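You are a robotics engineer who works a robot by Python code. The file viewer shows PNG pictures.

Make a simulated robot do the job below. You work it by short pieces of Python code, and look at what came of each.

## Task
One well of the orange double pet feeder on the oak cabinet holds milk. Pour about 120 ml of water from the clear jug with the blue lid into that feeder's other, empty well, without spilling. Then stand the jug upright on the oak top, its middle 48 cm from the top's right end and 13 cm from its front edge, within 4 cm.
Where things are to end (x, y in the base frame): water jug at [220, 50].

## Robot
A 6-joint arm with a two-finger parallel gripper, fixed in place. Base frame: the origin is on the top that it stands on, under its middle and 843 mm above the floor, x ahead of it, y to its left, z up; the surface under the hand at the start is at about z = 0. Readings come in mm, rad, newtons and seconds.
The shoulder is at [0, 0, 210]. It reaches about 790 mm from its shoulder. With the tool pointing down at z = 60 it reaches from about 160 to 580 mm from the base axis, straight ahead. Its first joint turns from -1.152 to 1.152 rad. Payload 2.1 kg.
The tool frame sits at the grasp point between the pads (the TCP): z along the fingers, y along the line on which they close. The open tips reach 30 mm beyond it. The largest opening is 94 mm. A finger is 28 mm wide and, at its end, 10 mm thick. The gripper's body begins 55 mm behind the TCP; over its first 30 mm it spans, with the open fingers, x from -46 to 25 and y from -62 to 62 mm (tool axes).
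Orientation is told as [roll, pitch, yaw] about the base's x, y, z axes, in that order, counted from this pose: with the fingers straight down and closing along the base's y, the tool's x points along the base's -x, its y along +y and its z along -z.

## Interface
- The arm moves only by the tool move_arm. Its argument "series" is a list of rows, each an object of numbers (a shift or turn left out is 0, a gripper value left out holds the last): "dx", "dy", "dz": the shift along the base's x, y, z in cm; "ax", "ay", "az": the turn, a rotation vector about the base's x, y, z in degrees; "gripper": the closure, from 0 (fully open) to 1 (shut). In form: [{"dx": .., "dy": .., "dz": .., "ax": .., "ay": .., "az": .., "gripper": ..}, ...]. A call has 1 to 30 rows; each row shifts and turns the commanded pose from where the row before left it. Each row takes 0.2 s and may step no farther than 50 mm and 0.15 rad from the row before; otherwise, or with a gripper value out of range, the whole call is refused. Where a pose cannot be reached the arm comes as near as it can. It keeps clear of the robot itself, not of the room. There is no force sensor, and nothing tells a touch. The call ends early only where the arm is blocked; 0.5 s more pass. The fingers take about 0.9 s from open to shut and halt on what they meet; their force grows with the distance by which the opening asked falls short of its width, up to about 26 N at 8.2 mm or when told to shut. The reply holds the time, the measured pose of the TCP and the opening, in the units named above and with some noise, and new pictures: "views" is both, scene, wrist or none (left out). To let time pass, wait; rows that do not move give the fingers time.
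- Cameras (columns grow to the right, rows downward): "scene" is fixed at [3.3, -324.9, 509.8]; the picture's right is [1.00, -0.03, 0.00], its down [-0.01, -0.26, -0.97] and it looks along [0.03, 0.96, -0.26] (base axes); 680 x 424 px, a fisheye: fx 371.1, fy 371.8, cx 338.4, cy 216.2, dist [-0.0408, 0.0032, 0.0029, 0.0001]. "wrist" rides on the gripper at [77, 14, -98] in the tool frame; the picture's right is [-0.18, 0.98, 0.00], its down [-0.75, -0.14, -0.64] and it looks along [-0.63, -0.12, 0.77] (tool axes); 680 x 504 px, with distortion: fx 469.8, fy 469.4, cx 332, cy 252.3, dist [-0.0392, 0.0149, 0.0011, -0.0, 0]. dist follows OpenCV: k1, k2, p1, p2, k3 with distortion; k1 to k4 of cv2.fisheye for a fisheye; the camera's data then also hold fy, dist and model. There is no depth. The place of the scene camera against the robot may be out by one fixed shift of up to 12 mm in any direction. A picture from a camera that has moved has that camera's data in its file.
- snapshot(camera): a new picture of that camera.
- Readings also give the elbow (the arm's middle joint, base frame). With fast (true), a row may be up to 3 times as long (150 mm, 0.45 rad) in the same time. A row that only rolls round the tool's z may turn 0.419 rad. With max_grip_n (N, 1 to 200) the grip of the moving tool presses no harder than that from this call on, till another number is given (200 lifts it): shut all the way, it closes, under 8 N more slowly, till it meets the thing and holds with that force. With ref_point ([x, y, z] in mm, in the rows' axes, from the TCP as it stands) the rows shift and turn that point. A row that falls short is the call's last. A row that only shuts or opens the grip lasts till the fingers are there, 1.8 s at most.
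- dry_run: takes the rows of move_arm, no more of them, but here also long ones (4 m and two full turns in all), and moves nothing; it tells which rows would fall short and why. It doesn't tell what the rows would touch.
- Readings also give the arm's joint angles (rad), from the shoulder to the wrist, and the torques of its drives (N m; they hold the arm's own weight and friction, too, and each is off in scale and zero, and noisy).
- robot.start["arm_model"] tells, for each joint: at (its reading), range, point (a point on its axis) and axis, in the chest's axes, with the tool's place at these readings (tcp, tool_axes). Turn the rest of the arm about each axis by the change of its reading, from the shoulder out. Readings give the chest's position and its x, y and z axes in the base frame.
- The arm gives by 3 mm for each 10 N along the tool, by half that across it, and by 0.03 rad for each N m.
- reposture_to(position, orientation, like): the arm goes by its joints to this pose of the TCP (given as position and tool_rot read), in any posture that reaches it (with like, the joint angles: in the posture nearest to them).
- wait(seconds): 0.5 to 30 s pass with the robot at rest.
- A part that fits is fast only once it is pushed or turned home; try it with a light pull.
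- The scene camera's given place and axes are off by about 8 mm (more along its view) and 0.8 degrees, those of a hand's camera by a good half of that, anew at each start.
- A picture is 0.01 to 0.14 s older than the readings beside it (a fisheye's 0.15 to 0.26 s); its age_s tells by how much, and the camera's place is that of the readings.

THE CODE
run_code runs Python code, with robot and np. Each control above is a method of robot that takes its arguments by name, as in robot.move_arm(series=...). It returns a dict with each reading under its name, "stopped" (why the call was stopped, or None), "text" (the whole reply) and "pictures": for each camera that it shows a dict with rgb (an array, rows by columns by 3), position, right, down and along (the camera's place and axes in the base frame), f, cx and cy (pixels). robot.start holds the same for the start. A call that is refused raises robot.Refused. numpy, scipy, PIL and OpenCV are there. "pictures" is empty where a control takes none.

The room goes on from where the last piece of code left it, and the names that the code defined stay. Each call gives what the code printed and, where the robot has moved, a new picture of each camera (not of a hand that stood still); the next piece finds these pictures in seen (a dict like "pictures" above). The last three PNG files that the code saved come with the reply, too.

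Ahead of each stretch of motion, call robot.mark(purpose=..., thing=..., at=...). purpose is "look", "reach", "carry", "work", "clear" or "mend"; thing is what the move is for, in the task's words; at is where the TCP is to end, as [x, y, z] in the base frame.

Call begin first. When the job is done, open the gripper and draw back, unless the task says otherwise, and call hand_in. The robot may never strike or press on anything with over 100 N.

Request:
begin()

```text
The code runs in /workdir/runs/start0.
clock: 0.0
position: [338.3, 116.7, 296.8]
tool_rot: [-0.001, 0.0, -0.001]
width: 93.9
joint angles: [-0.332, 0.04, 0.0, 1.436, 0.0, 1.571, 0.332]
joint torques: [0.33, -7.07, -0.71, -7.48, -0.03, -0.03, 0.08]
elbow: [9.6, 3.9, 462.1]
chest position: [0.1, 0.0, 210.2]
chest axes: [[1.0, 0.0, 0.0], [0.0, 1.0, 0.0], [0.0, 0.0, 1.0]]
at 0 s; pictures: scene, wrist
```

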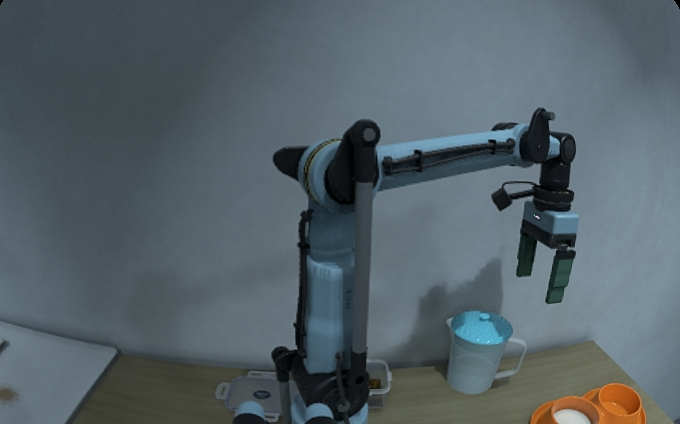

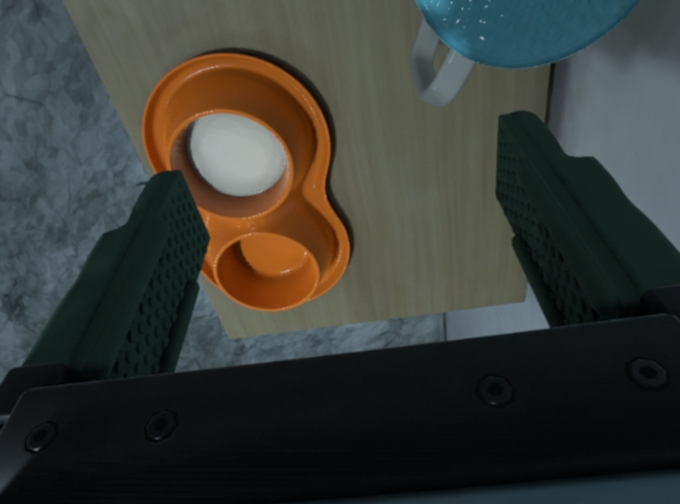

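```python
import json
s=robot.start
for k,v in s.items():
    if k!='pictures': print(k, v)
for c,p in s['pictures'].items():
    print(c,{k:v for k,v in p.items() if k!='rgb'})
from PIL import Image
im=Image.fromarray(s['pictures']['scene']['rgb'])
im.crop((420,280,680,424)).resize((1300,720),Image.LANCZOS).save('a.png')
Image.fromarray(s['pictures']['wrist']['rgb']).resize((1360,1008),Image.LANCZOS).save('b.png')
print([m for m in dir(robot) if not m.startswith('_')])
```

```text
stopped None
text clock: 0.0
position: [338.3, 116.7, 296.8]
tool_rot: [-0.001, 0.0, -0.001]
width: 93.9
joint angles: [-0.332, 0.04, 0.0, 1.436, 0.0, 1.571, 0.332]
joint torques: [0.33, -7.07, -0.71, -7.48, -0.03, -0.03, 0.08]
elbow: [9.6, 3.9, 462.1]
chest position: [0.1, 0.0, 210.2]
chest axes: [[1.0, 0.0, 0.0], [0.0, 1.0, 0.0], [0.0, 0.0, 1.0]]
clock 0.0
position [338.3, 116.7, 296.8]
tool_rot [-0.001, 0.0, -0.001]
width 93.9
joint angles [-0.332, 0.04, 0.0, 1.436, 0.0, 1.571, 0.332]
joint torques [0.33, -7.07, -0.71, -7.48, -0.03, -0.03, 0.08]
elbow [9.6, 3.9, 462.1]
chest position [0.1, 0.0, 210.2]
chest axes [[1.0, 0.0, 0.0], [0.0, 1.0, 0.0], [0.0, 0.0, 1.0]]
arm_model {'at': [-0.33179, 0.03944, 0.0, 1.43641, 0.00035, 1.57027, 0.33161], 'range': [[-1.11701, 1.11701], [-0.90757, 1.46608], [0.0, 0.0], [0.48869, 2.9147], [-2.86234, 2.86234], [-2.00713, 2.00713], [-3.00197, 3.00197]], 'point': [[0.0, 0.0, -110.0], [0.0, 0.0, 0.0], [2.8, 1.0, 75.0], [9.3, 3.2, 249.8], [243.5, 83.9, 283.3], [338.1, 116.5, 283.3], [338.1, 116.5, 222.3]], 'axis': [[0.0, 0.0, -1.0], [0.0, 0.0, 0.0], [0.0, 0.0, 0.0], [0.0, 0.0, 0.0], [0.9454, 0.3258, 0.0], [-0.3258, 0.9454, 0.0003], [0.0003, 0.0005, -1.0]], 'slides': [False, False, False, False, False, False, False], 'tcp': [338.2, 116.6, 87.3], 'tool_axes': [[-1.0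, -0.0003, -0.0003], [-0.0003, 1.0, 0.0005], [0.0003, 0.0005, -1.0]]}
scene {'position': array([   3.3, -324.9,  509.8]), 'right': array([ 0.9996, -0.0284,  0.    ]), 'down': array([-0.0074, -0.2608, -0.9654]), 'along': array([ 0.0274,  0.965 , -0.2609]), 'f': 371.1, 'cx': 338.4, 'cy': 216.2, 'fy': 371.8, 'dist': array([-0.0408,  0.0032,  0.0029,  0.0001]), 'model': 'fisheye', 'age_s': 0.239}
wrist {'position': array([261.6, 131.1, 396.2]), 'right': array([1.837e-01, 9.830e-01, 6.000e-04]), 'down': array([ 0.7536, -0.1414,  0.642 ]), 'along': array([ 0.6311, -0.1174, -0.7667]), 'f': 469.8, 'cx': 332.0, 'cy': 252.3, 'fy': 469.4, 'dist': array([-0.0392,  0.0149,  0.0011, -0.    ,  0.    ]), 'model': 'radial', 'age_s': 0.049}
['Refused', 'start']
at 0 s; pictures: a.png, b.png
```

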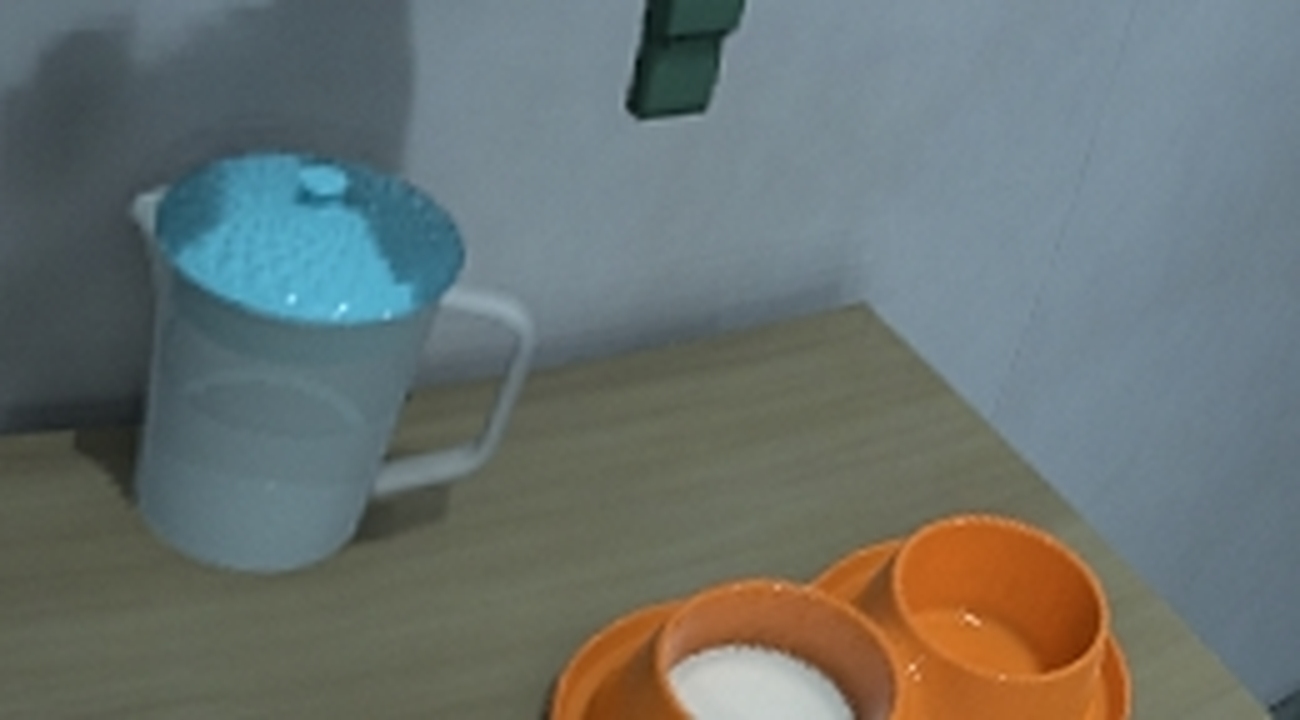

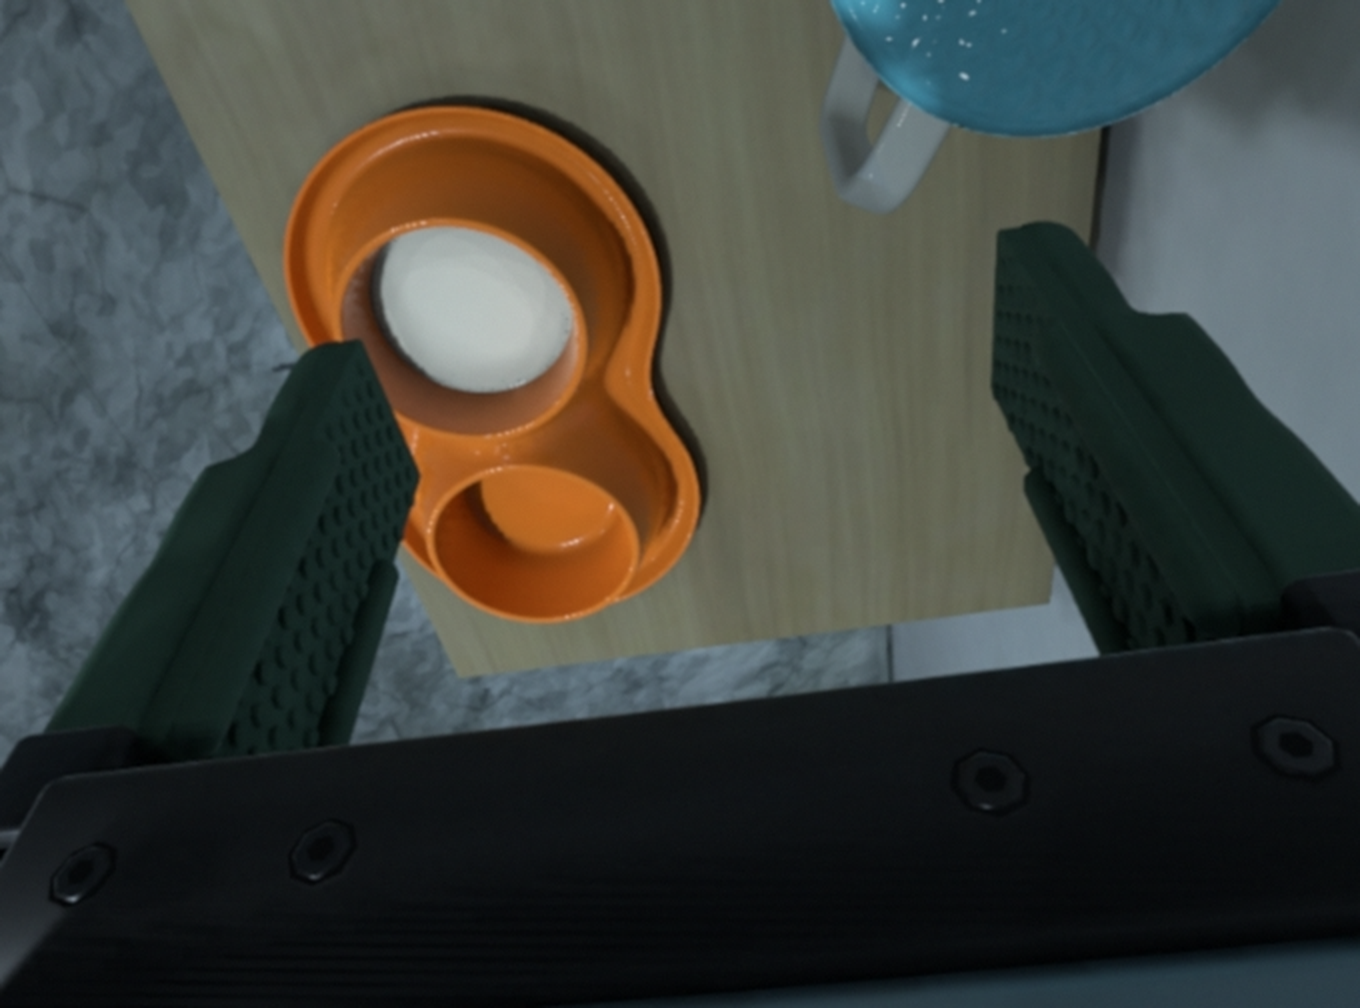

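```python
import cv2
from scipy.spatial.transform import Rotation as Rot
from scipy.optimize import least_squares
def KK(p): return np.array([[p['f'],0,p['cx']],[0,p.get('fy',p['f']),p['cy']],[0,0,1.]])
def RR(p): return np.array([p['right'],p['down'],p['along']])
def ray(p,uv):
    uv=np.array(uv,float).reshape(-1,1,2)
    if p['model']=='fisheye': n=cv2.fisheye.undistortPoints(uv,KK(p),np.array(p['dist'],float))
    else: n=cv2.undistortPoints(uv,KK(p),np.array(p['dist'],float))
    n=n.reshape(-1,2); d=np.c_[n,np.ones(len(n))]@RR(p)
    return d/np.linalg.norm(d,axis=1,keepdims=True)
def onz(p,uv,z):
    d=ray(p,uv); o=np.array(p['position'])
    return o+d*((z-o[2])/d[:,2])[:,None]
def proj(p,X):
    X=np.array(X,float).reshape(-1,3); c=(X-p['position'])@RR(p).T
    if p['model']=='fisheye': u,_=cv2.fisheye.projectPoints(c.reshape(-1,1,3),np.zeros(3),np.zeros(3),KK(p),np.array(p['dist'],float))
    else: u,_=cv2.projectPoints(c,np.zeros(3),np.zeros(3),KK(p),np.array(p['dist'],float))
    return u.reshape(-1,2)
def tri(pl):
    A=np.zeros((3,3));b=np.zeros(3)
    for p,uv in pl:
        d=ray(p,uv)[0];M=np.eye(3)-np.outer(d,d);A+=M;b+=M@p['position']
    X=np.linalg.solve(A,b)
    return X,[np.round(proj(p,X)[0]-uv,1) for p,uv in pl]
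def avg(cam,n=6):
    ps=[robot.snapshot(camera=cam)['pictures'][cam] for i in range(n)]
    p=dict(ps[-1]); p['rgb']=np.mean([q['rgb'].astype(float) for q in ps],0)
    p['position']=np.mean([q['position'] for q in ps],0)
    for k in ('right','down','along'): p[k]=np.mean([q[k] for q in ps],0)
    return p
def crop(p,box,sc,name,gain=1,pts=None,grid=0,gamma=1):
    a=p['rgb'] if isinstance(p,dict) else p
    x0,y0,x1,y1=box
    a=np.clip((np.array(a[y0:y1,x0:x1],float)*gain/255),0,1)**gamma*255
    a=cv2.resize(a.astype(np.float32),None,fx=sc,fy=sc,interpolation=cv2.INTER_CUBIC)
    a=np.ascontiguousarray(np.clip(a,0,255).astype(np.uint8))
    if grid:
        for x in range(-(-x0//grid)*grid,x1,grid):
            X=int((x-x0+.5)*sc); cv2.line(a,(X,0),(X,10),(255,255,0),1); cv2.putText(a,str(x),(X+2,22),0,.4,(255,255,0),1)
        for y in range(-(-y0//grid)*grid,y1,grid):
            Y=int((y-y0+.5)*sc); cv2.line(a,(0,Y),(10,Y),(255,255,0),1); cv2.putText(a,str(y),(12,Y+4),0,.4,(255,255,0),1)
    if pts is not None:
        for u,v in pts:
            if np.isfinite(u) and abs(u)<5000 and abs(v)<5000: cv2.circle(a,(int((u-x0+.5)*sc),int((v-y0+.5)*sc)),1,(255,0,0),-1)
    Image.fromarray(a).save(name)
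S0=avg('scene',8);W0=avg('wrist',6)
crop(S0,(435,295,545,405),10,'a.png',1.5,grid=10)
crop(S0,(520,330,680,424),8,'b.png',1.3,grid=10)
crop(S0,(0,280,450,424),3,'c.png',1.5,grid=20)
print(onz(W0,[(232,338),(525,301),(64,0),(552,70)],0))
print(onz(S0,[(592.5,340.5),(672,421),(420,367),(120,355)],0))
```

```text
[[ 7.06861371e+02 -8.43105519e+01 -5.68434189e-14]
 [ 7.06533850e+02  2.86452767e+02  5.68434189e-14]
 [ 3.00591543e+02 -8.54715310e+01  0.00000000e+00]
 [ 4.25321532e+02  2.88504858e+02  0.00000000e+00]]
[[ 6.87650169e+02  2.94951642e+02 -5.68434189e-14]
 [ 6.92412882e+02 -5.80900453e+01  0.00000000e+00]
 [ 1.98714991e+02  3.00615290e+02  0.00000000e+00]
 [-5.04028608e+02  2.99956309e+02  0.00000000e+00]]
at 0 s; pictures: a.png, b.png, c.png
```

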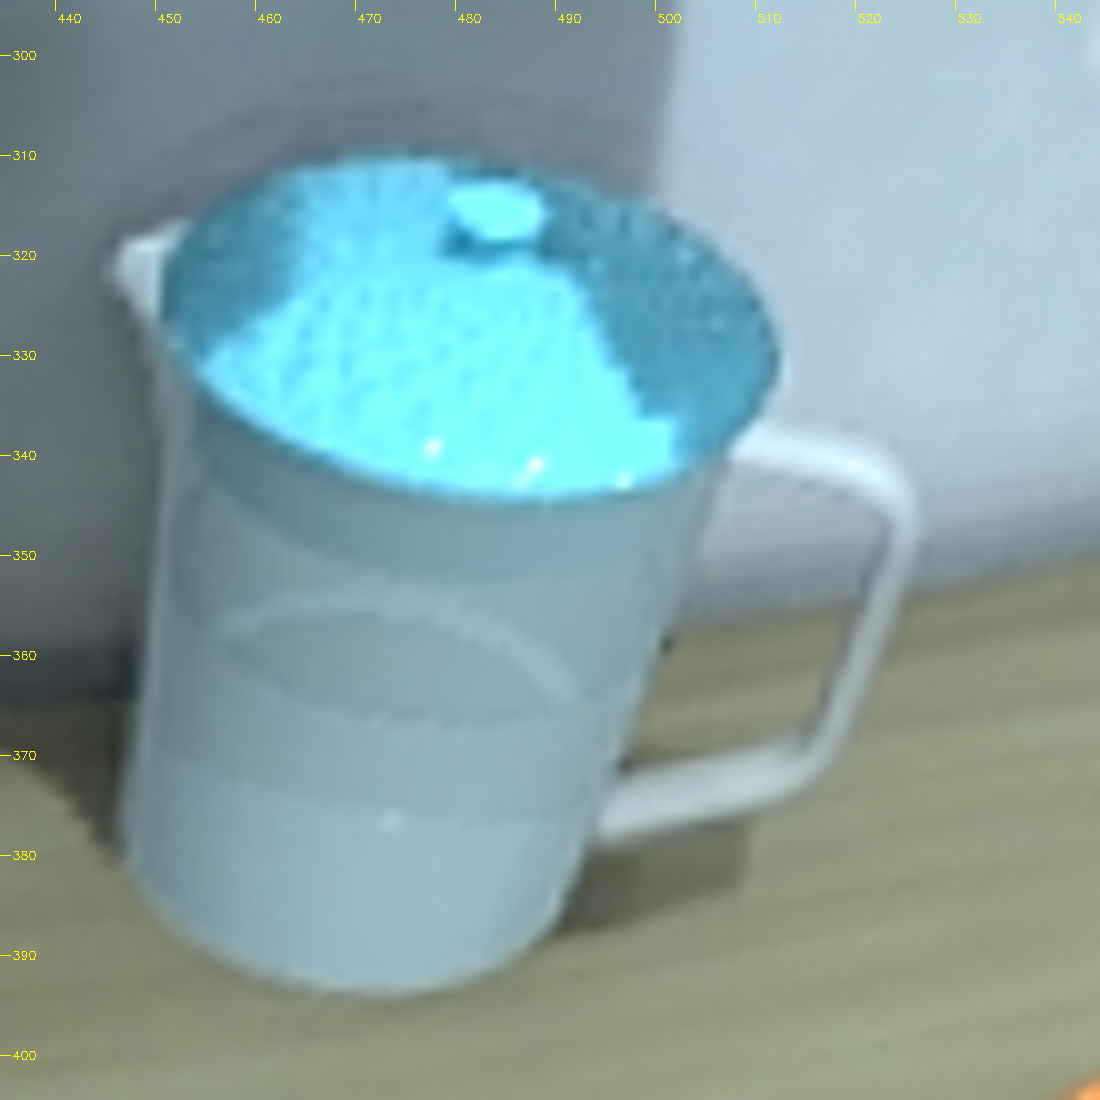

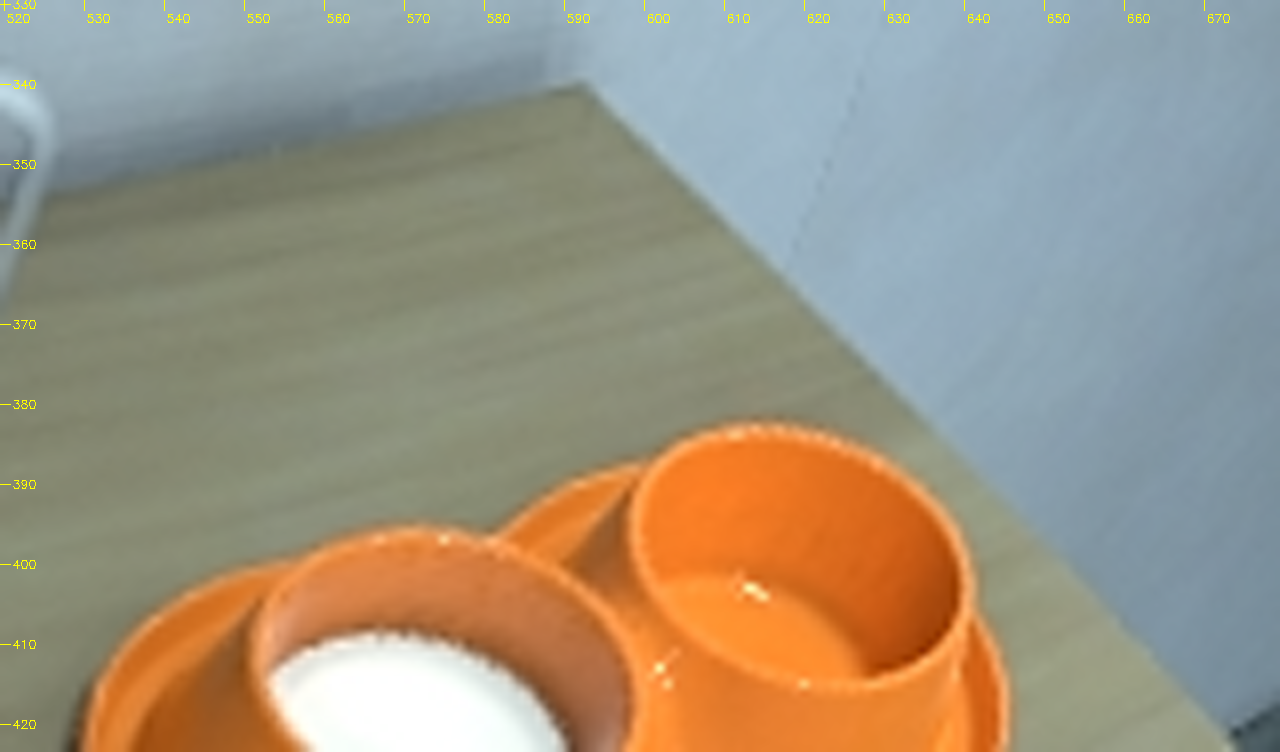

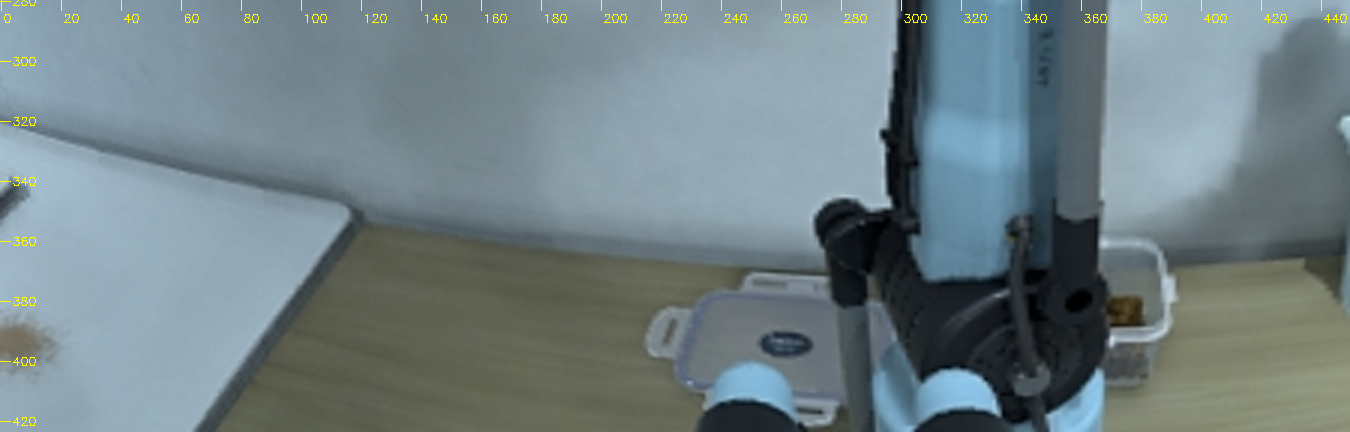

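```python
def c2p(pts,box,sc): return np.array(pts,float)/sc+np.array(box[:2])-.5
jb=c2p([(122,850),(140,895),(200,950),(280,985),(380,996),(470,982),(530,950),(565,905)],(435,295),10)
jl=c2p([(162,290),(180,240),(240,190),(320,163),(420,155),(520,165),(620,198),(700,237),(760,295),(782,360),(760,415),(700,465),(620,492),(520,500),(420,490),(320,458),(230,403),(180,345)],(435,295),10)
def fitc(P):
    A=np.c_[2*P[:,:2],np.ones(len(P))];s=np.linalg.lstsq(A,(P[:,:2]**2).sum(1),rcond=None)[0]
    r=np.sqrt(s[2]+s[0]**2+s[1]**2);return np.round([s[0],s[1],r,np.std(np.linalg.norm(P[:,:2]-s[:2],axis=1))],1)
print('base',fitc(onz(S0,jb,0)),fitc(onz(S0,jb,3)))
wl=c2p([(832,2),(858,50),(900,95),(950,124),(1020,136),(1100,127),(1170,97),(1230,52),(1278,2)],(0,0),2)
for z in (110,120,130,140,150,160): print(z,fitc(onz(S0,jl,z)),fitc(onz(W0,wl,z)))
we=c2p([(430,535),(445,495),(480,472),(520,466),(570,474),(615,500),(637,550),(620,592),(580,616),(540,621),(490,610),(450,580)],(0,0),2)
se=c2p([(632,535),(645,480),(690,443),(760,427),(840,440),(910,480),(958,540),(970,595),(950,645),(900,678),(840,688),(770,678),(700,640),(650,590)],(520,330),8)
for z in (40,50,60,70,80): print(z,fitc(onz(S0,se,z)),fitc(onz(W0,we,z)))
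crop(W0,(380,0,560,130),7,'a.png',1.5,grid=10)
crop(W0,(130,40,370,330),4,'b.png',1.3,grid=10)
```

```text
base [2.957e+02 2.407e+02 5.020e+01 1.000e-01] [2.939e+02 2.374e+02 4.990e+01 1.000e-01]
110 [316.6 279.1  68.    1. ] [3.053e+02 2.333e+02 7.050e+01 2.000e-01]
120 [308.7 264.   66.3   1. ] [3.038e+02 2.297e+02 6.800e+01 2.000e-01]
130 [300.9 248.9  64.6   0.9] [3.022e+02 2.261e+02 6.550e+01 2.000e-01]
140 [293.1 233.8  62.9   0.9] [3.007e+02 2.226e+02 6.310e+01 2.000e-01]
150 [285.2 218.7  61.2   0.9] [2.992e+02 2.190e+02 6.060e+01 2.000e-01]
160 [277.4 203.6  59.5   0.9] [2.976e+02 2.154e+02 5.820e+01 2.000e-01]
40 [5.636e+02 3.570e+01 5.200e+01 4.000e-01] [570.7   5.2  53.6   0.7]
50 [5.517e+02 2.800e+01 5.090e+01 3.000e-01] [562.1   8.7  52.1   0.6]
60 [5.398e+02 2.030e+01 4.980e+01 3.000e-01] [553.4  12.3  50.6   0.6]
70 [5.279e+02 1.260e+01 4.870e+01 3.000e-01] [544.7  15.8  49.1   0.6]
80 [5.159e+02 5.000e+00 4.760e+01 3.000e-01] [536.   19.3  47.5   0.6]
at 0 s; pictures: a.png, b.png
```

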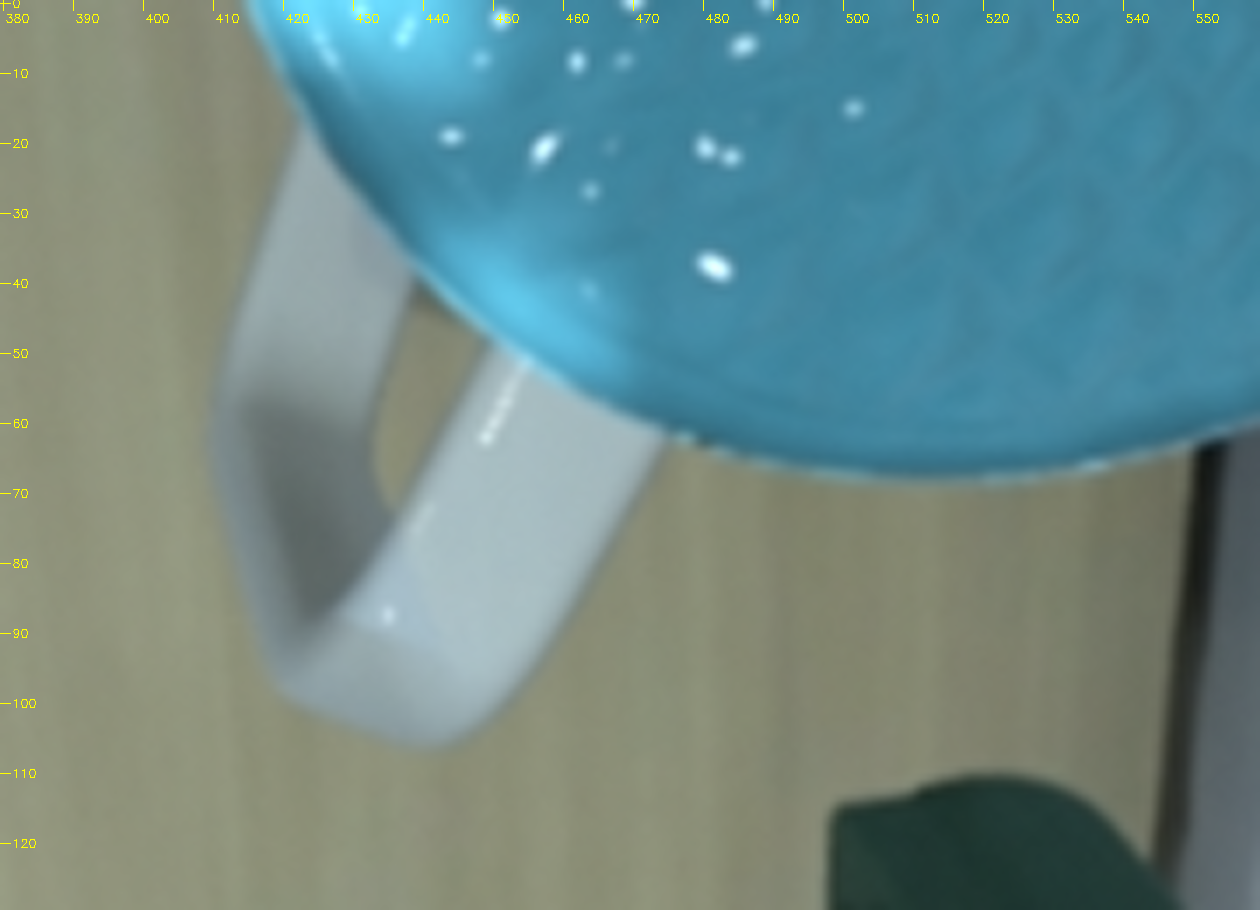

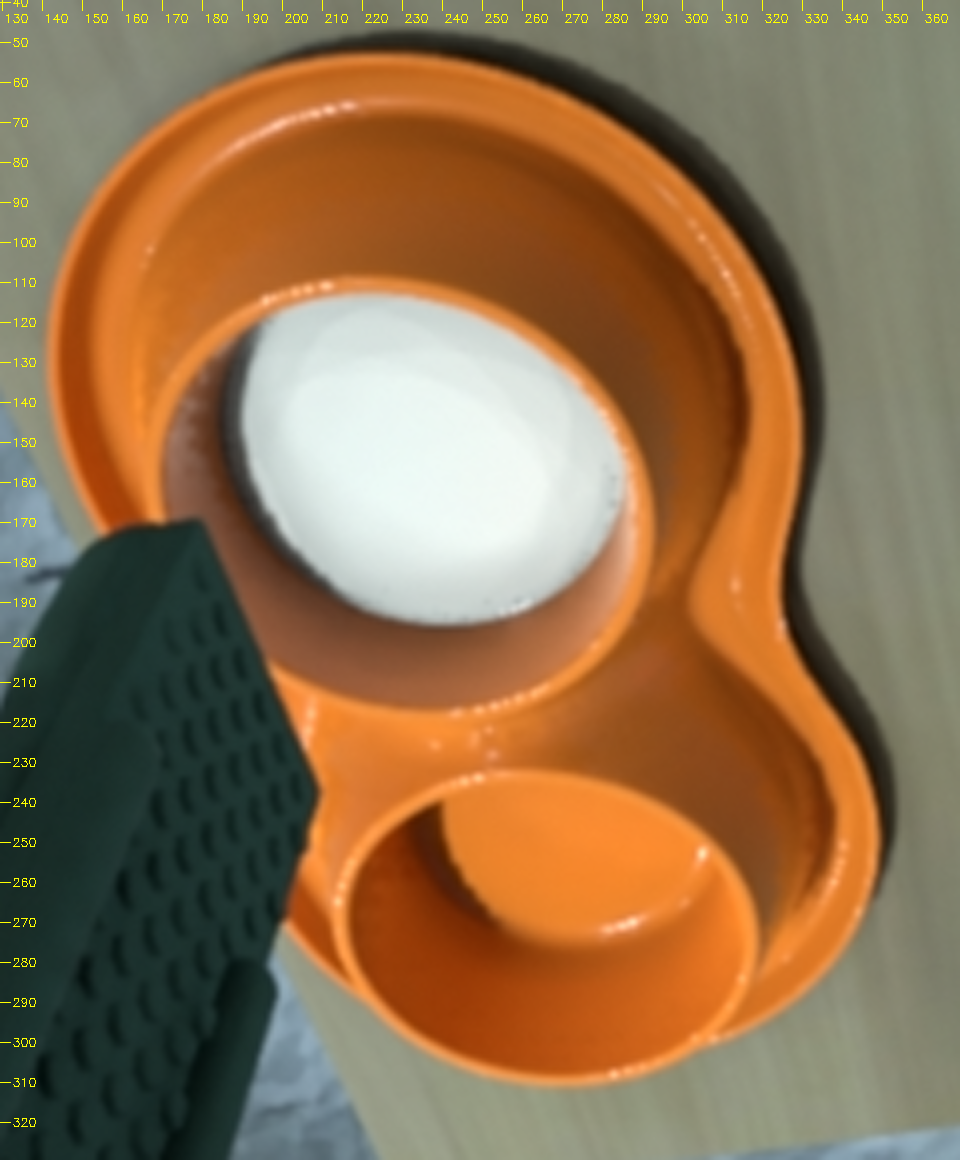

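```python
S0=avg('scene',24)
def stretch(p,box,sc,name,lo,hi,pts=None,grid=10):
    q=dict(p); q['rgb']=np.clip((p['rgb']-np.array(lo))/(np.array(hi)-np.array(lo)),0,1)*255
    crop(q,box,sc,name,1,pts,grid)
reg=S0['rgb'][350:390,455:490].reshape(-1,3); lo=np.percentile(reg,1,axis=0)-3;hi=np.percentile(reg,99,axis=0)+3
print(lo,hi)
stretch(S0,(435,305,535,405),10,'a.png',lo,hi)
t=np.linspace(0,2*np.pi,90)
def circ(c,r,z): return np.c_[c[0]+r*np.cos(t),c[1]+r*np.sin(t),np.full_like(t,z)]
pts=np.vstack([proj(S0,circ((295.7,240.7),50+10*z/135,z)) for z in (0,40,70,135)])
stretch(S0,(435,305,535,405),10,'b.png',lo,hi,pts)
crop(W0,(440,90,680,350),4,'c.png',4,grid=10)
# handle in its plane
def onplane(p,uv,c,ang):
    n=np.array([-np.sin(ang),np.cos(ang),0]);u=np.array([np.cos(ang),np.sin(ang),0]);c=np.array([c[0],c[1],0.])
    d=ray(p,uv);o=p['position'];X=o+d*(((c-o)@n)/(d@n))[:,None]
    return np.c_[(X-c)@u,X[:,2]]
hs=c2p([(735,440),(810,448),(870,462),(900,500),(895,560),(860,660),(825,745),(780,778),(690,798),(605,818),(118,255),(490,208)],(435,295),10)
for a in (-15,-20,-25,-30): print(a,np.round(onplane(S0,hs,(295.7,240.7),np.radians(a))).tolist())
for z in (115,125,135): print(z,np.round(onz(W0,c2p([(495,345),(400,520),(668,435),(545,650),(290,690),(440,750)],(380,0),7),z)[:,:2]).tolist())
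```

```text
[68.125      85.45666667 90.79      ] [106.79166667 130.125      136.875     ]
-15 [[61.0, 108.0], [78.0, 107.0], [92.0, 103.0], [101.0, 94.0], [104.0, 79.0], [103.0, 53.0], [101.0, 30.0], [93.0, 21.0], [73.0, 15.0], [55.0, 9.0], [-72.0, 145.0], [-0.0, 160.0]]
-20 [[60.0, 112.0], [76.0, 111.0], [90.0, 108.0], [98.0, 100.0], [101.0, 85.0], [100.0, 59.0], [98.0, 37.0], [90.0, 27.0], [72.0, 20.0], [54.0, 13.0], [-72.0, 142.0], [-0.0, 160.0]]
-25 [[59.0, 115.0], [75.0, 115.0], [88.0, 113.0], [96.0, 105.0], [99.0, 91.0], [98.0, 65.0], [96.0, 43.0], [88.0, 33.0], [70.0, 25.0], [53.0, 17.0], [-72.0, 138.0], [-0.0, 160.0]]
-30 [[58.0, 118.0], [74.0, 119.0], [87.0, 118.0], [95.0, 110.0], [97.0, 96.0], [96.0, 71.0], [95.0, 49.0], [87.0, 39.0], [70.0, 30.0], [53.0, 20.0], [-73.0, 134.0], [-0.0, 160.0]]
115 [[355.0, 183.0], [368.0, 175.0], [365.0, 197.0], [382.0, 187.0], [381.0, 165.0], [389.0, 177.0]]
125 [[352.0, 181.0], [364.0, 173.0], [361.0, 195.0], [377.0, 185.0], [377.0, 163.0], [385.0, 176.0]]
135 [[348.0, 180.0], [360.0, 172.0], [357.0, 193.0], [373.0, 183.0], [373.0, 162.0], [380.0, 174.0]]
at 0 s; pictures: a.png, b.png, c.png
```

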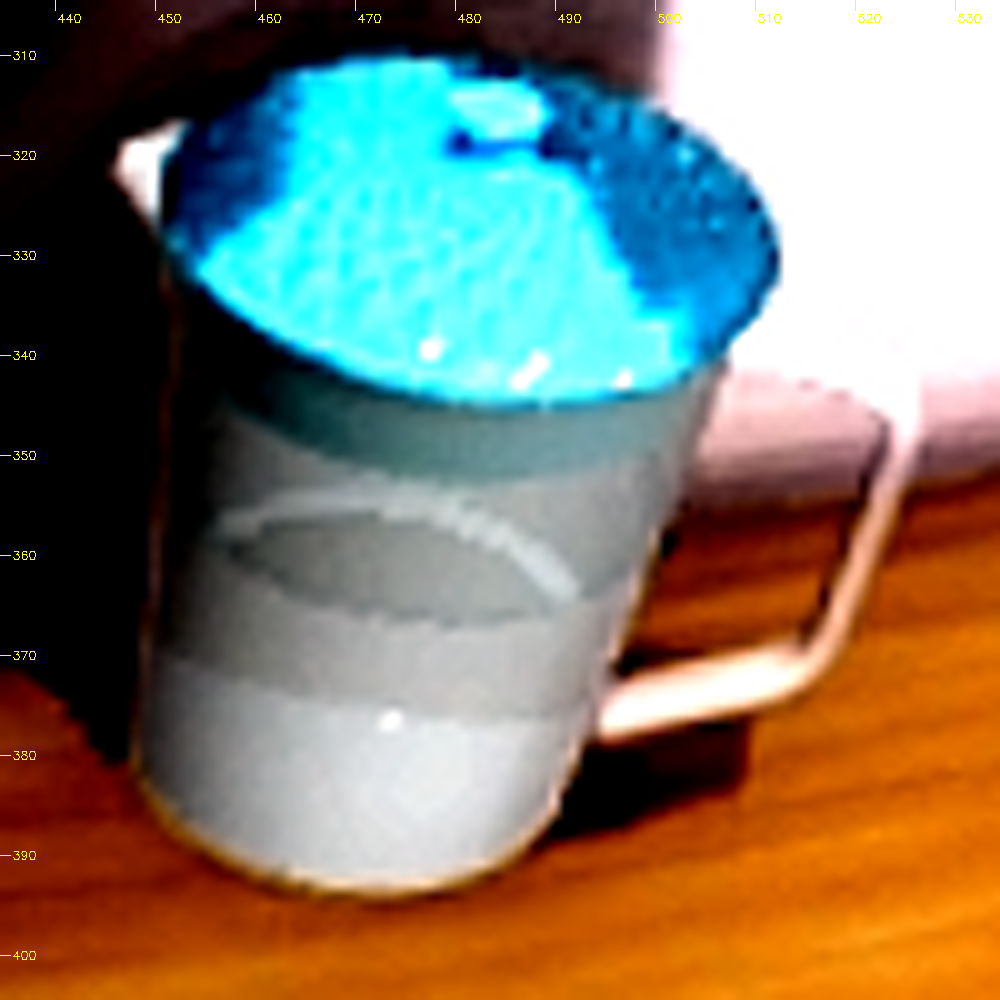

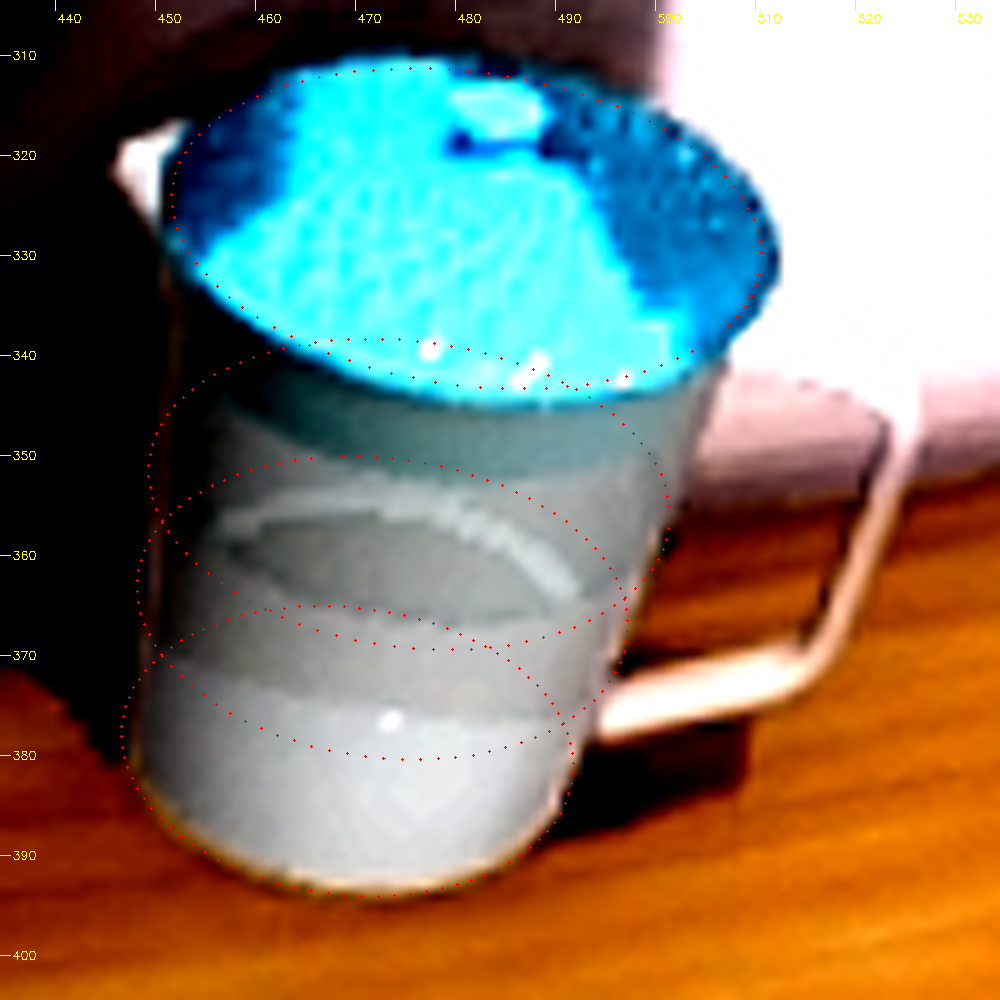

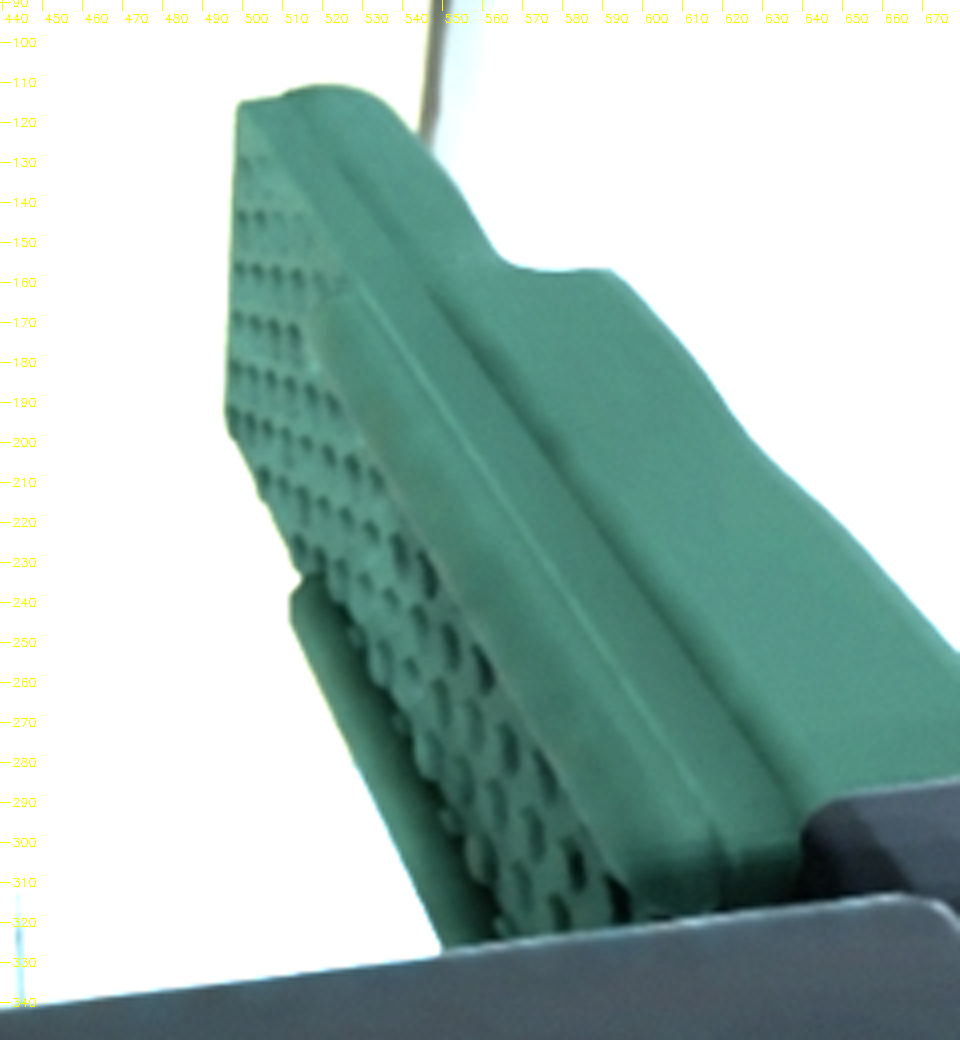

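```python
R0=np.diag([-1.,1,-1])
def Rtool(rpy): return Rot.from_euler('xyz',rpy).as_matrix()@R0
P0=np.array(robot.start['position']);Rt0=Rtool(robot.start['tool_rot'])
def tool_on_y(p,uv,y,P,Rt):
    d=ray(p,uv)@Rt;o=(p['position']-P)@Rt
    return o+d*((y-o[1])/d[:,1])[:,None]
print(np.round(tool_on_y(W0,[(499,115),(496,196),(516,170),(512,238),(597,312),(551,327),(615,300)],47,P0,Rt0),1))
print(np.round(tool_on_y(W0,[(180,170),(209,238),(167,226),(198,284),(108,375)],-47,P0,Rt0),1))
crop(S0,(470,100,610,320),5,'a.png',1.6,grid=10)
crop(W0,(0,150,240,410),4,'b.png',4,grid=10)
r=robot.dry_run(series=[{'dx':5,'dy':7,'dz':-20,'az':-27}]);print(r['text'])
```

```text
[[ 20.8  47.   13.2]
 [ -3.8  47.   12.9]
 [ 13.8  47.   -2.3]
 [ -6.5  47.   -3. ]
 [ 12.8  47.  -46.9]
 [ -8.2  47.  -32.2]
 [ 19.5  47.  -50.5]]
[[ 11.3 -47.   31.8]
 [-16.  -47.   30.9]
 [  6.2 -47.    8.7]
 [-18.1 -47.    9.5]
 [  4.2 -47.  -41. ]]
every row is in reach
at 0 s; pictures: scene, wrist, a.png, b.png
```

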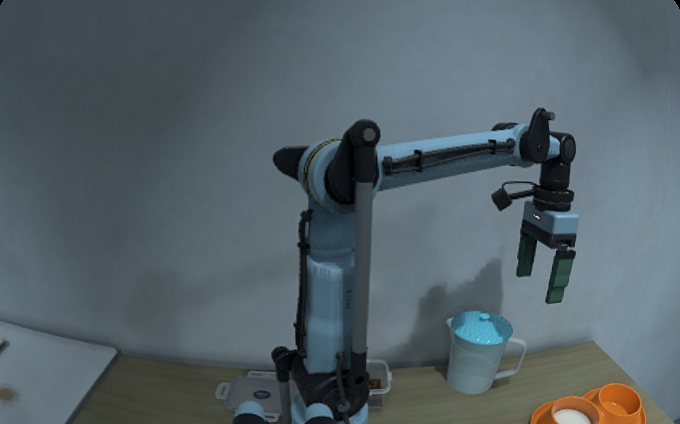

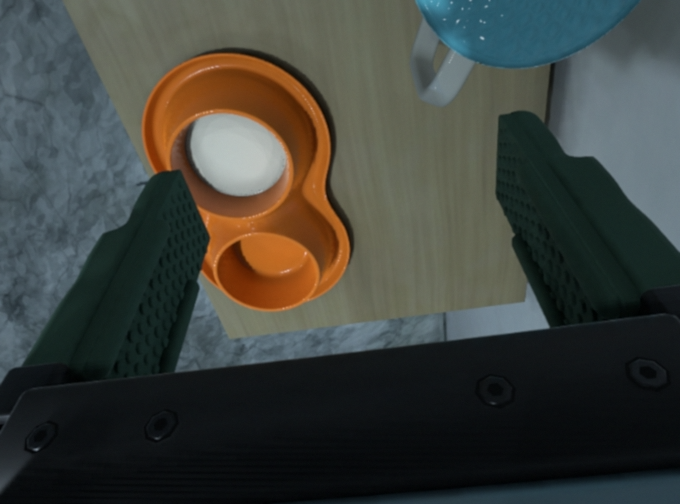

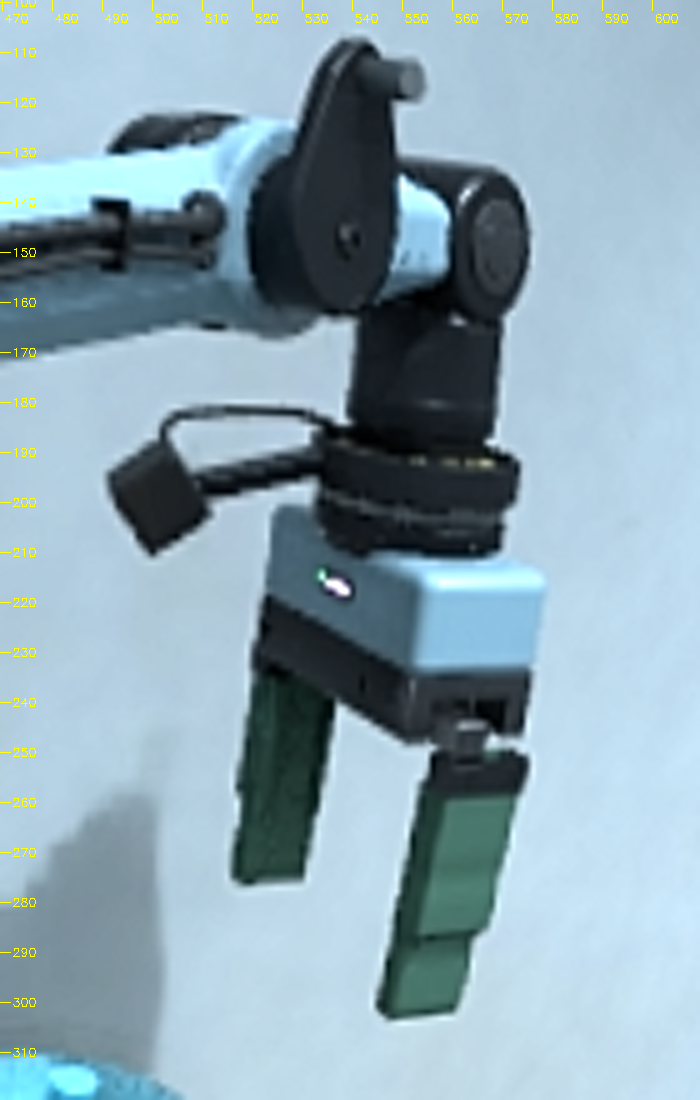

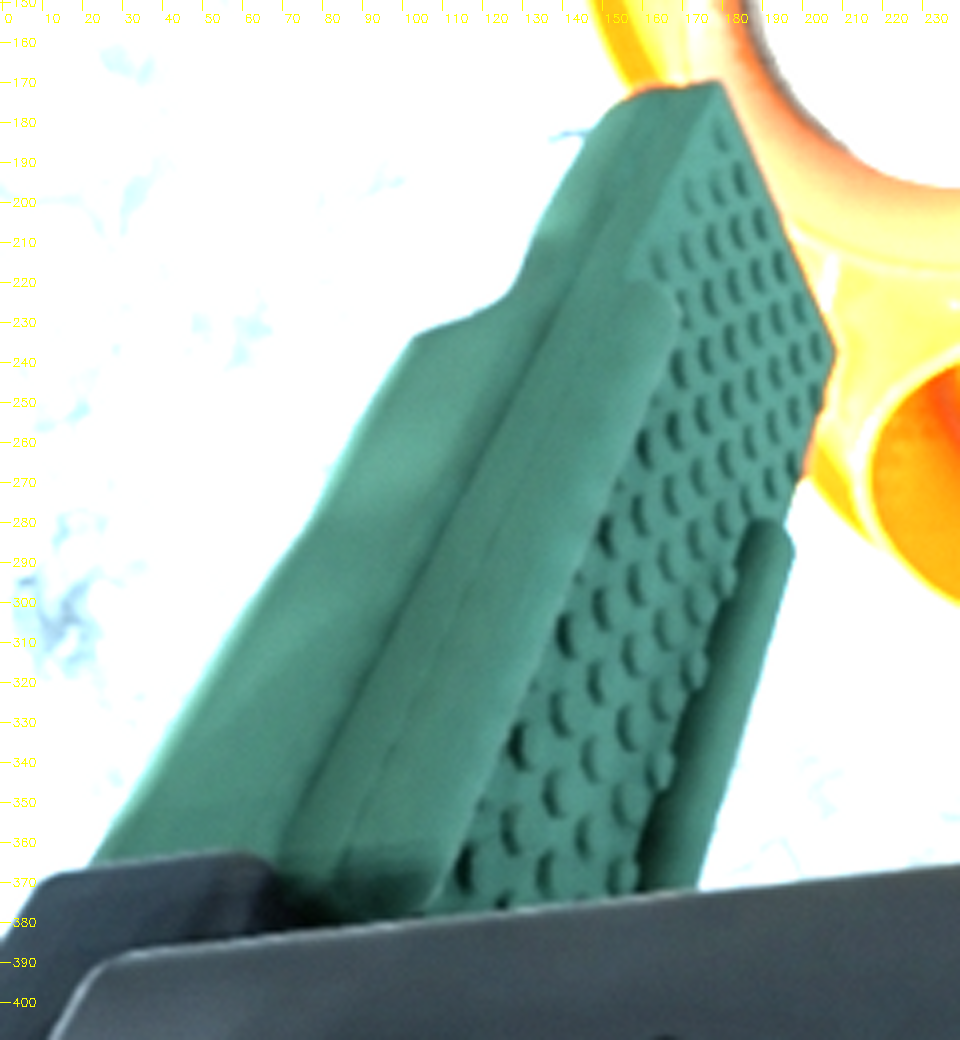

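```python
def Rz(a): return Rot.from_euler('z',a,degrees=True).as_matrix()
def Ry(a): return Rot.from_euler('y',a,degrees=True).as_matrix()
def Rgrip(h,lean): return Rz(h)@Ry(lean)@R0   # h: direction of the handle, lean: back of the hand toward it
def ik(P,R):
    W=np.array(P)-196*R[:,2];ph=np.arctan2(W[1],W[0]);r=np.hypot(W[0],W[1])-100;z=W[2]-210;D=np.hypot(r,z)
    b=np.arctan2(r,z);a=np.arccos(min(1,D/500));L=Rz(np.degrees(ph)).T@R;zz=L[:,2]
    q6=np.arccos(zz[0]);q5=np.arctan2(zz[1],-zz[2])
    M=(Rot.from_euler('x',q5).as_matrix()@Ry(np.degrees(q6-np.pi/2))@R0).T@L
    return np.round([-ph,b-a,b+a,q5,q6,np.arctan2(M[1,0],M[0,0]),D],2)
print(ik(P0,Rt0))
CP=np.array([338.2,116.6,297.2]);CR=R0.copy()
def rows_from(poses,grips=None):
    P,R=CP,CR;rows=[]
    for i,(p,r) in enumerate(poses):
        d=(np.array(p)-P)/10;a=Rot.from_matrix(r@R.T).as_rotvec(degrees=True)
        row=dict(dx=d[0],dy=d[1],dz=d[2],ax=a[0],ay=a[1],az=a[2]);row={k:round(float(v),4) for k,v in row.items()}
        if grips is not None and grips[i] is not None: row['gripper']=float(grips[i])
        rows.append(row);P,R=np.array(p),r
    return rows
def ease(n): u=np.arange(1,n+1)/n;return (1-np.cos(np.pi*u))/2
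def line(p,r,n):
    rv=Rot.from_matrix(r@CR.T).as_rotvec()
    return [(CP+(np.array(p)-CP)*s,Rot.from_rotvec(rv*s).as_matrix()@CR) for s in ease(n)]
LOG=[]
def go(poses,grips=None,**kw):
    global CP,CR
    r=robot.move_arm(series=rows_from(poses,grips),**kw);CP,CR=np.array(poses[-1][0],float),poses[-1][1]
    e=Rot.from_matrix(Rtool(r['tool_rot'])@CR.T).as_rotvec(degrees=True)
    print('t',r['clock'],'stop',r['stopped'],'pos',r['position'],'err',np.round(r['position']-CP,1),np.round(e,2),'w',r['width'],'q',r['joint angles'],'tau',r['joint torques'])
    LOG.append(r);return r
def view(cam,n=8):
    rs=[robot.snapshot(camera=cam) for i in range(n)];ps=[r['pictures'][cam] for r in rs]
    p=dict(ps[-1]);p['rgb']=np.mean([q['rgb'].astype(float) for q in ps],0)
    for k in ('position','right','down','along'): p[k]=np.mean([q[k] for q in ps],0)
    p['P']=np.mean([r['position'] for r in rs],0);p['R']=Rot.from_matrix([Rtool(r['tool_rot']) for r in rs]).mean().as_matrix()
    p['tau']=np.mean([r['joint torques'] for r in rs],0);p['w']=np.mean([r['width'] for r in rs]);p['t']=rs[-1]['clock']
    return p
S0['P']=W0['P']=P0;S0['R']=W0['R']=Rt0
Rg=Rgrip(-31,12);G=np.array([383,171,83.]);pre=G-100*Rg[:,2]
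print(pre,ik(pre,Rg),ik(G,Rg))
ps=line(pre,Rg,8)
print(robot.dry_run(series=rows_from(ps))['text'])
robot.mark(purpose='reach',thing='water jug',at=[round(float(v)) for v in pre])
r=go(ps,list(np.linspace(.06,.45,8)))
S1=view('scene',12);W1=view('wrist',6)
crop(W1,(0,0,680,400),2,'a.png',1.4,grid=20)
crop(S1,(430,170,630,410),4,'b.png',1.5,grid=10)
```

```text
[-3.3000e-01  4.0000e-02  1.4400e+00 -0.0000e+00  1.5700e+00  3.3000e-01
  3.8276e+02]
[400.82151028 160.2917563  180.81476007] [-3.1000e-01  4.8000e-01  1.8100e+00  1.6000e-01  1.7100e+00  8.6000e-01
  3.9269e+02] [-3.4000e-01  5.9000e-01  2.1800e+00  1.6000e-01  1.7000e+00  9.0000e-01
  3.5007e+02]
every row is in reach
t 2.1 stop None pos [399.7, 160.3, 181.7] err [-1.1  0.   0.9] [-0.03  0.06 -0.27] w 51.8 q [-0.311, 0.475, 0.0, 1.812, 0.157, 1.709, 0.867] tau [0.39, -10.98, -0.66, -7.2, 0.16, 0.01, 0.05]
Traceback (most recent call last):
  File "code6", line 46, in <module>
    S1=view('scene',12);W1=view('wrist',6)
  File "code6", line 36, in view
    p['P']=np.mean([r['position'] for r in rs],0);p['R']=Rot.from_matrix([Rtool(r['tool_rot']) for r in rs]).mean().as_matrix()
                    ~^^^^^^^^^^^^
KeyError: 'position'
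at 2 s; pictures: scene, wrist
```

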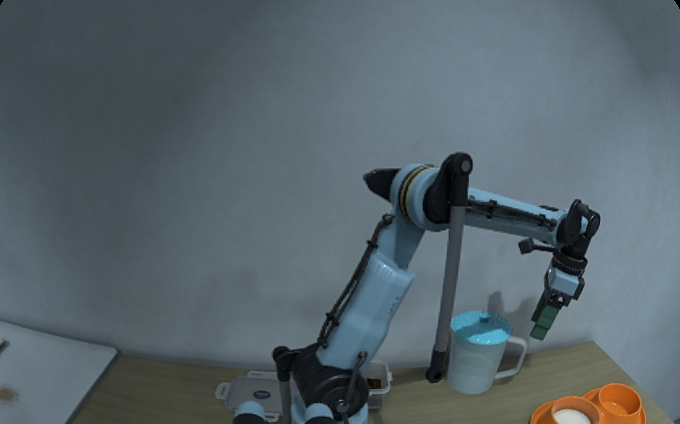

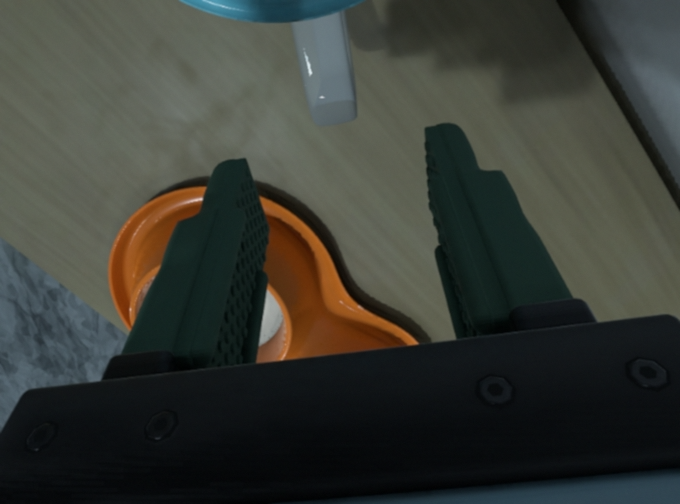

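```python
r=robot.snapshot(camera='wrist');print(r.keys(),r['text'])
def view(cam,n=8):
    p=avg(cam,n);p['P']=np.array(LOG[-1]['position']);p['R']=Rtool(LOG[-1]['tool_rot']);p['w']=LOG[-1]['width'];return p
S1=view('scene',12);W1=view('wrist',6)
crop(W1,(160,0,480,240),4,'a.png',1.6,grid=10)
crop(S1,(430,180,630,410),5,'b.png',1.5,grid=10)
crop(W1,(0,0,680,400),2,'c.png',1.4,grid=20)
print({k:v for k,v in W1.items() if k!='rgb'})
```

```text
dict_keys(['stopped', 'text', 'taken', 'pictures']) taken
{'position': array([360. , 200.2, 292.6]), 'right': array([ 0.6629,  0.7477, -0.0396]), 'down': array([ 0.6719, -0.5707,  0.4721]), 'along': array([ 0.3304, -0.3395, -0.8806]), 'f': 469.8, 'cx': 332.0, 'cy': 252.3, 'fy': 469.4, 'dist': array([-0.0392,  0.0149,  0.0011, -0.    ,  0.    ]), 'model': 'radial', 'age_s': 0.019, 'P': array([399.7, 160.3, 181.7]), 'R': array([[-0.83583348,  0.51909455, -0.17867077],
       [ 0.50786501,  0.85471627,  0.10739293],
       [ 0.2084599 , -0.00097803, -0.97803043]]), 'w': 51.8}
at 2 s; pictures: a.png, b.png, c.png
```

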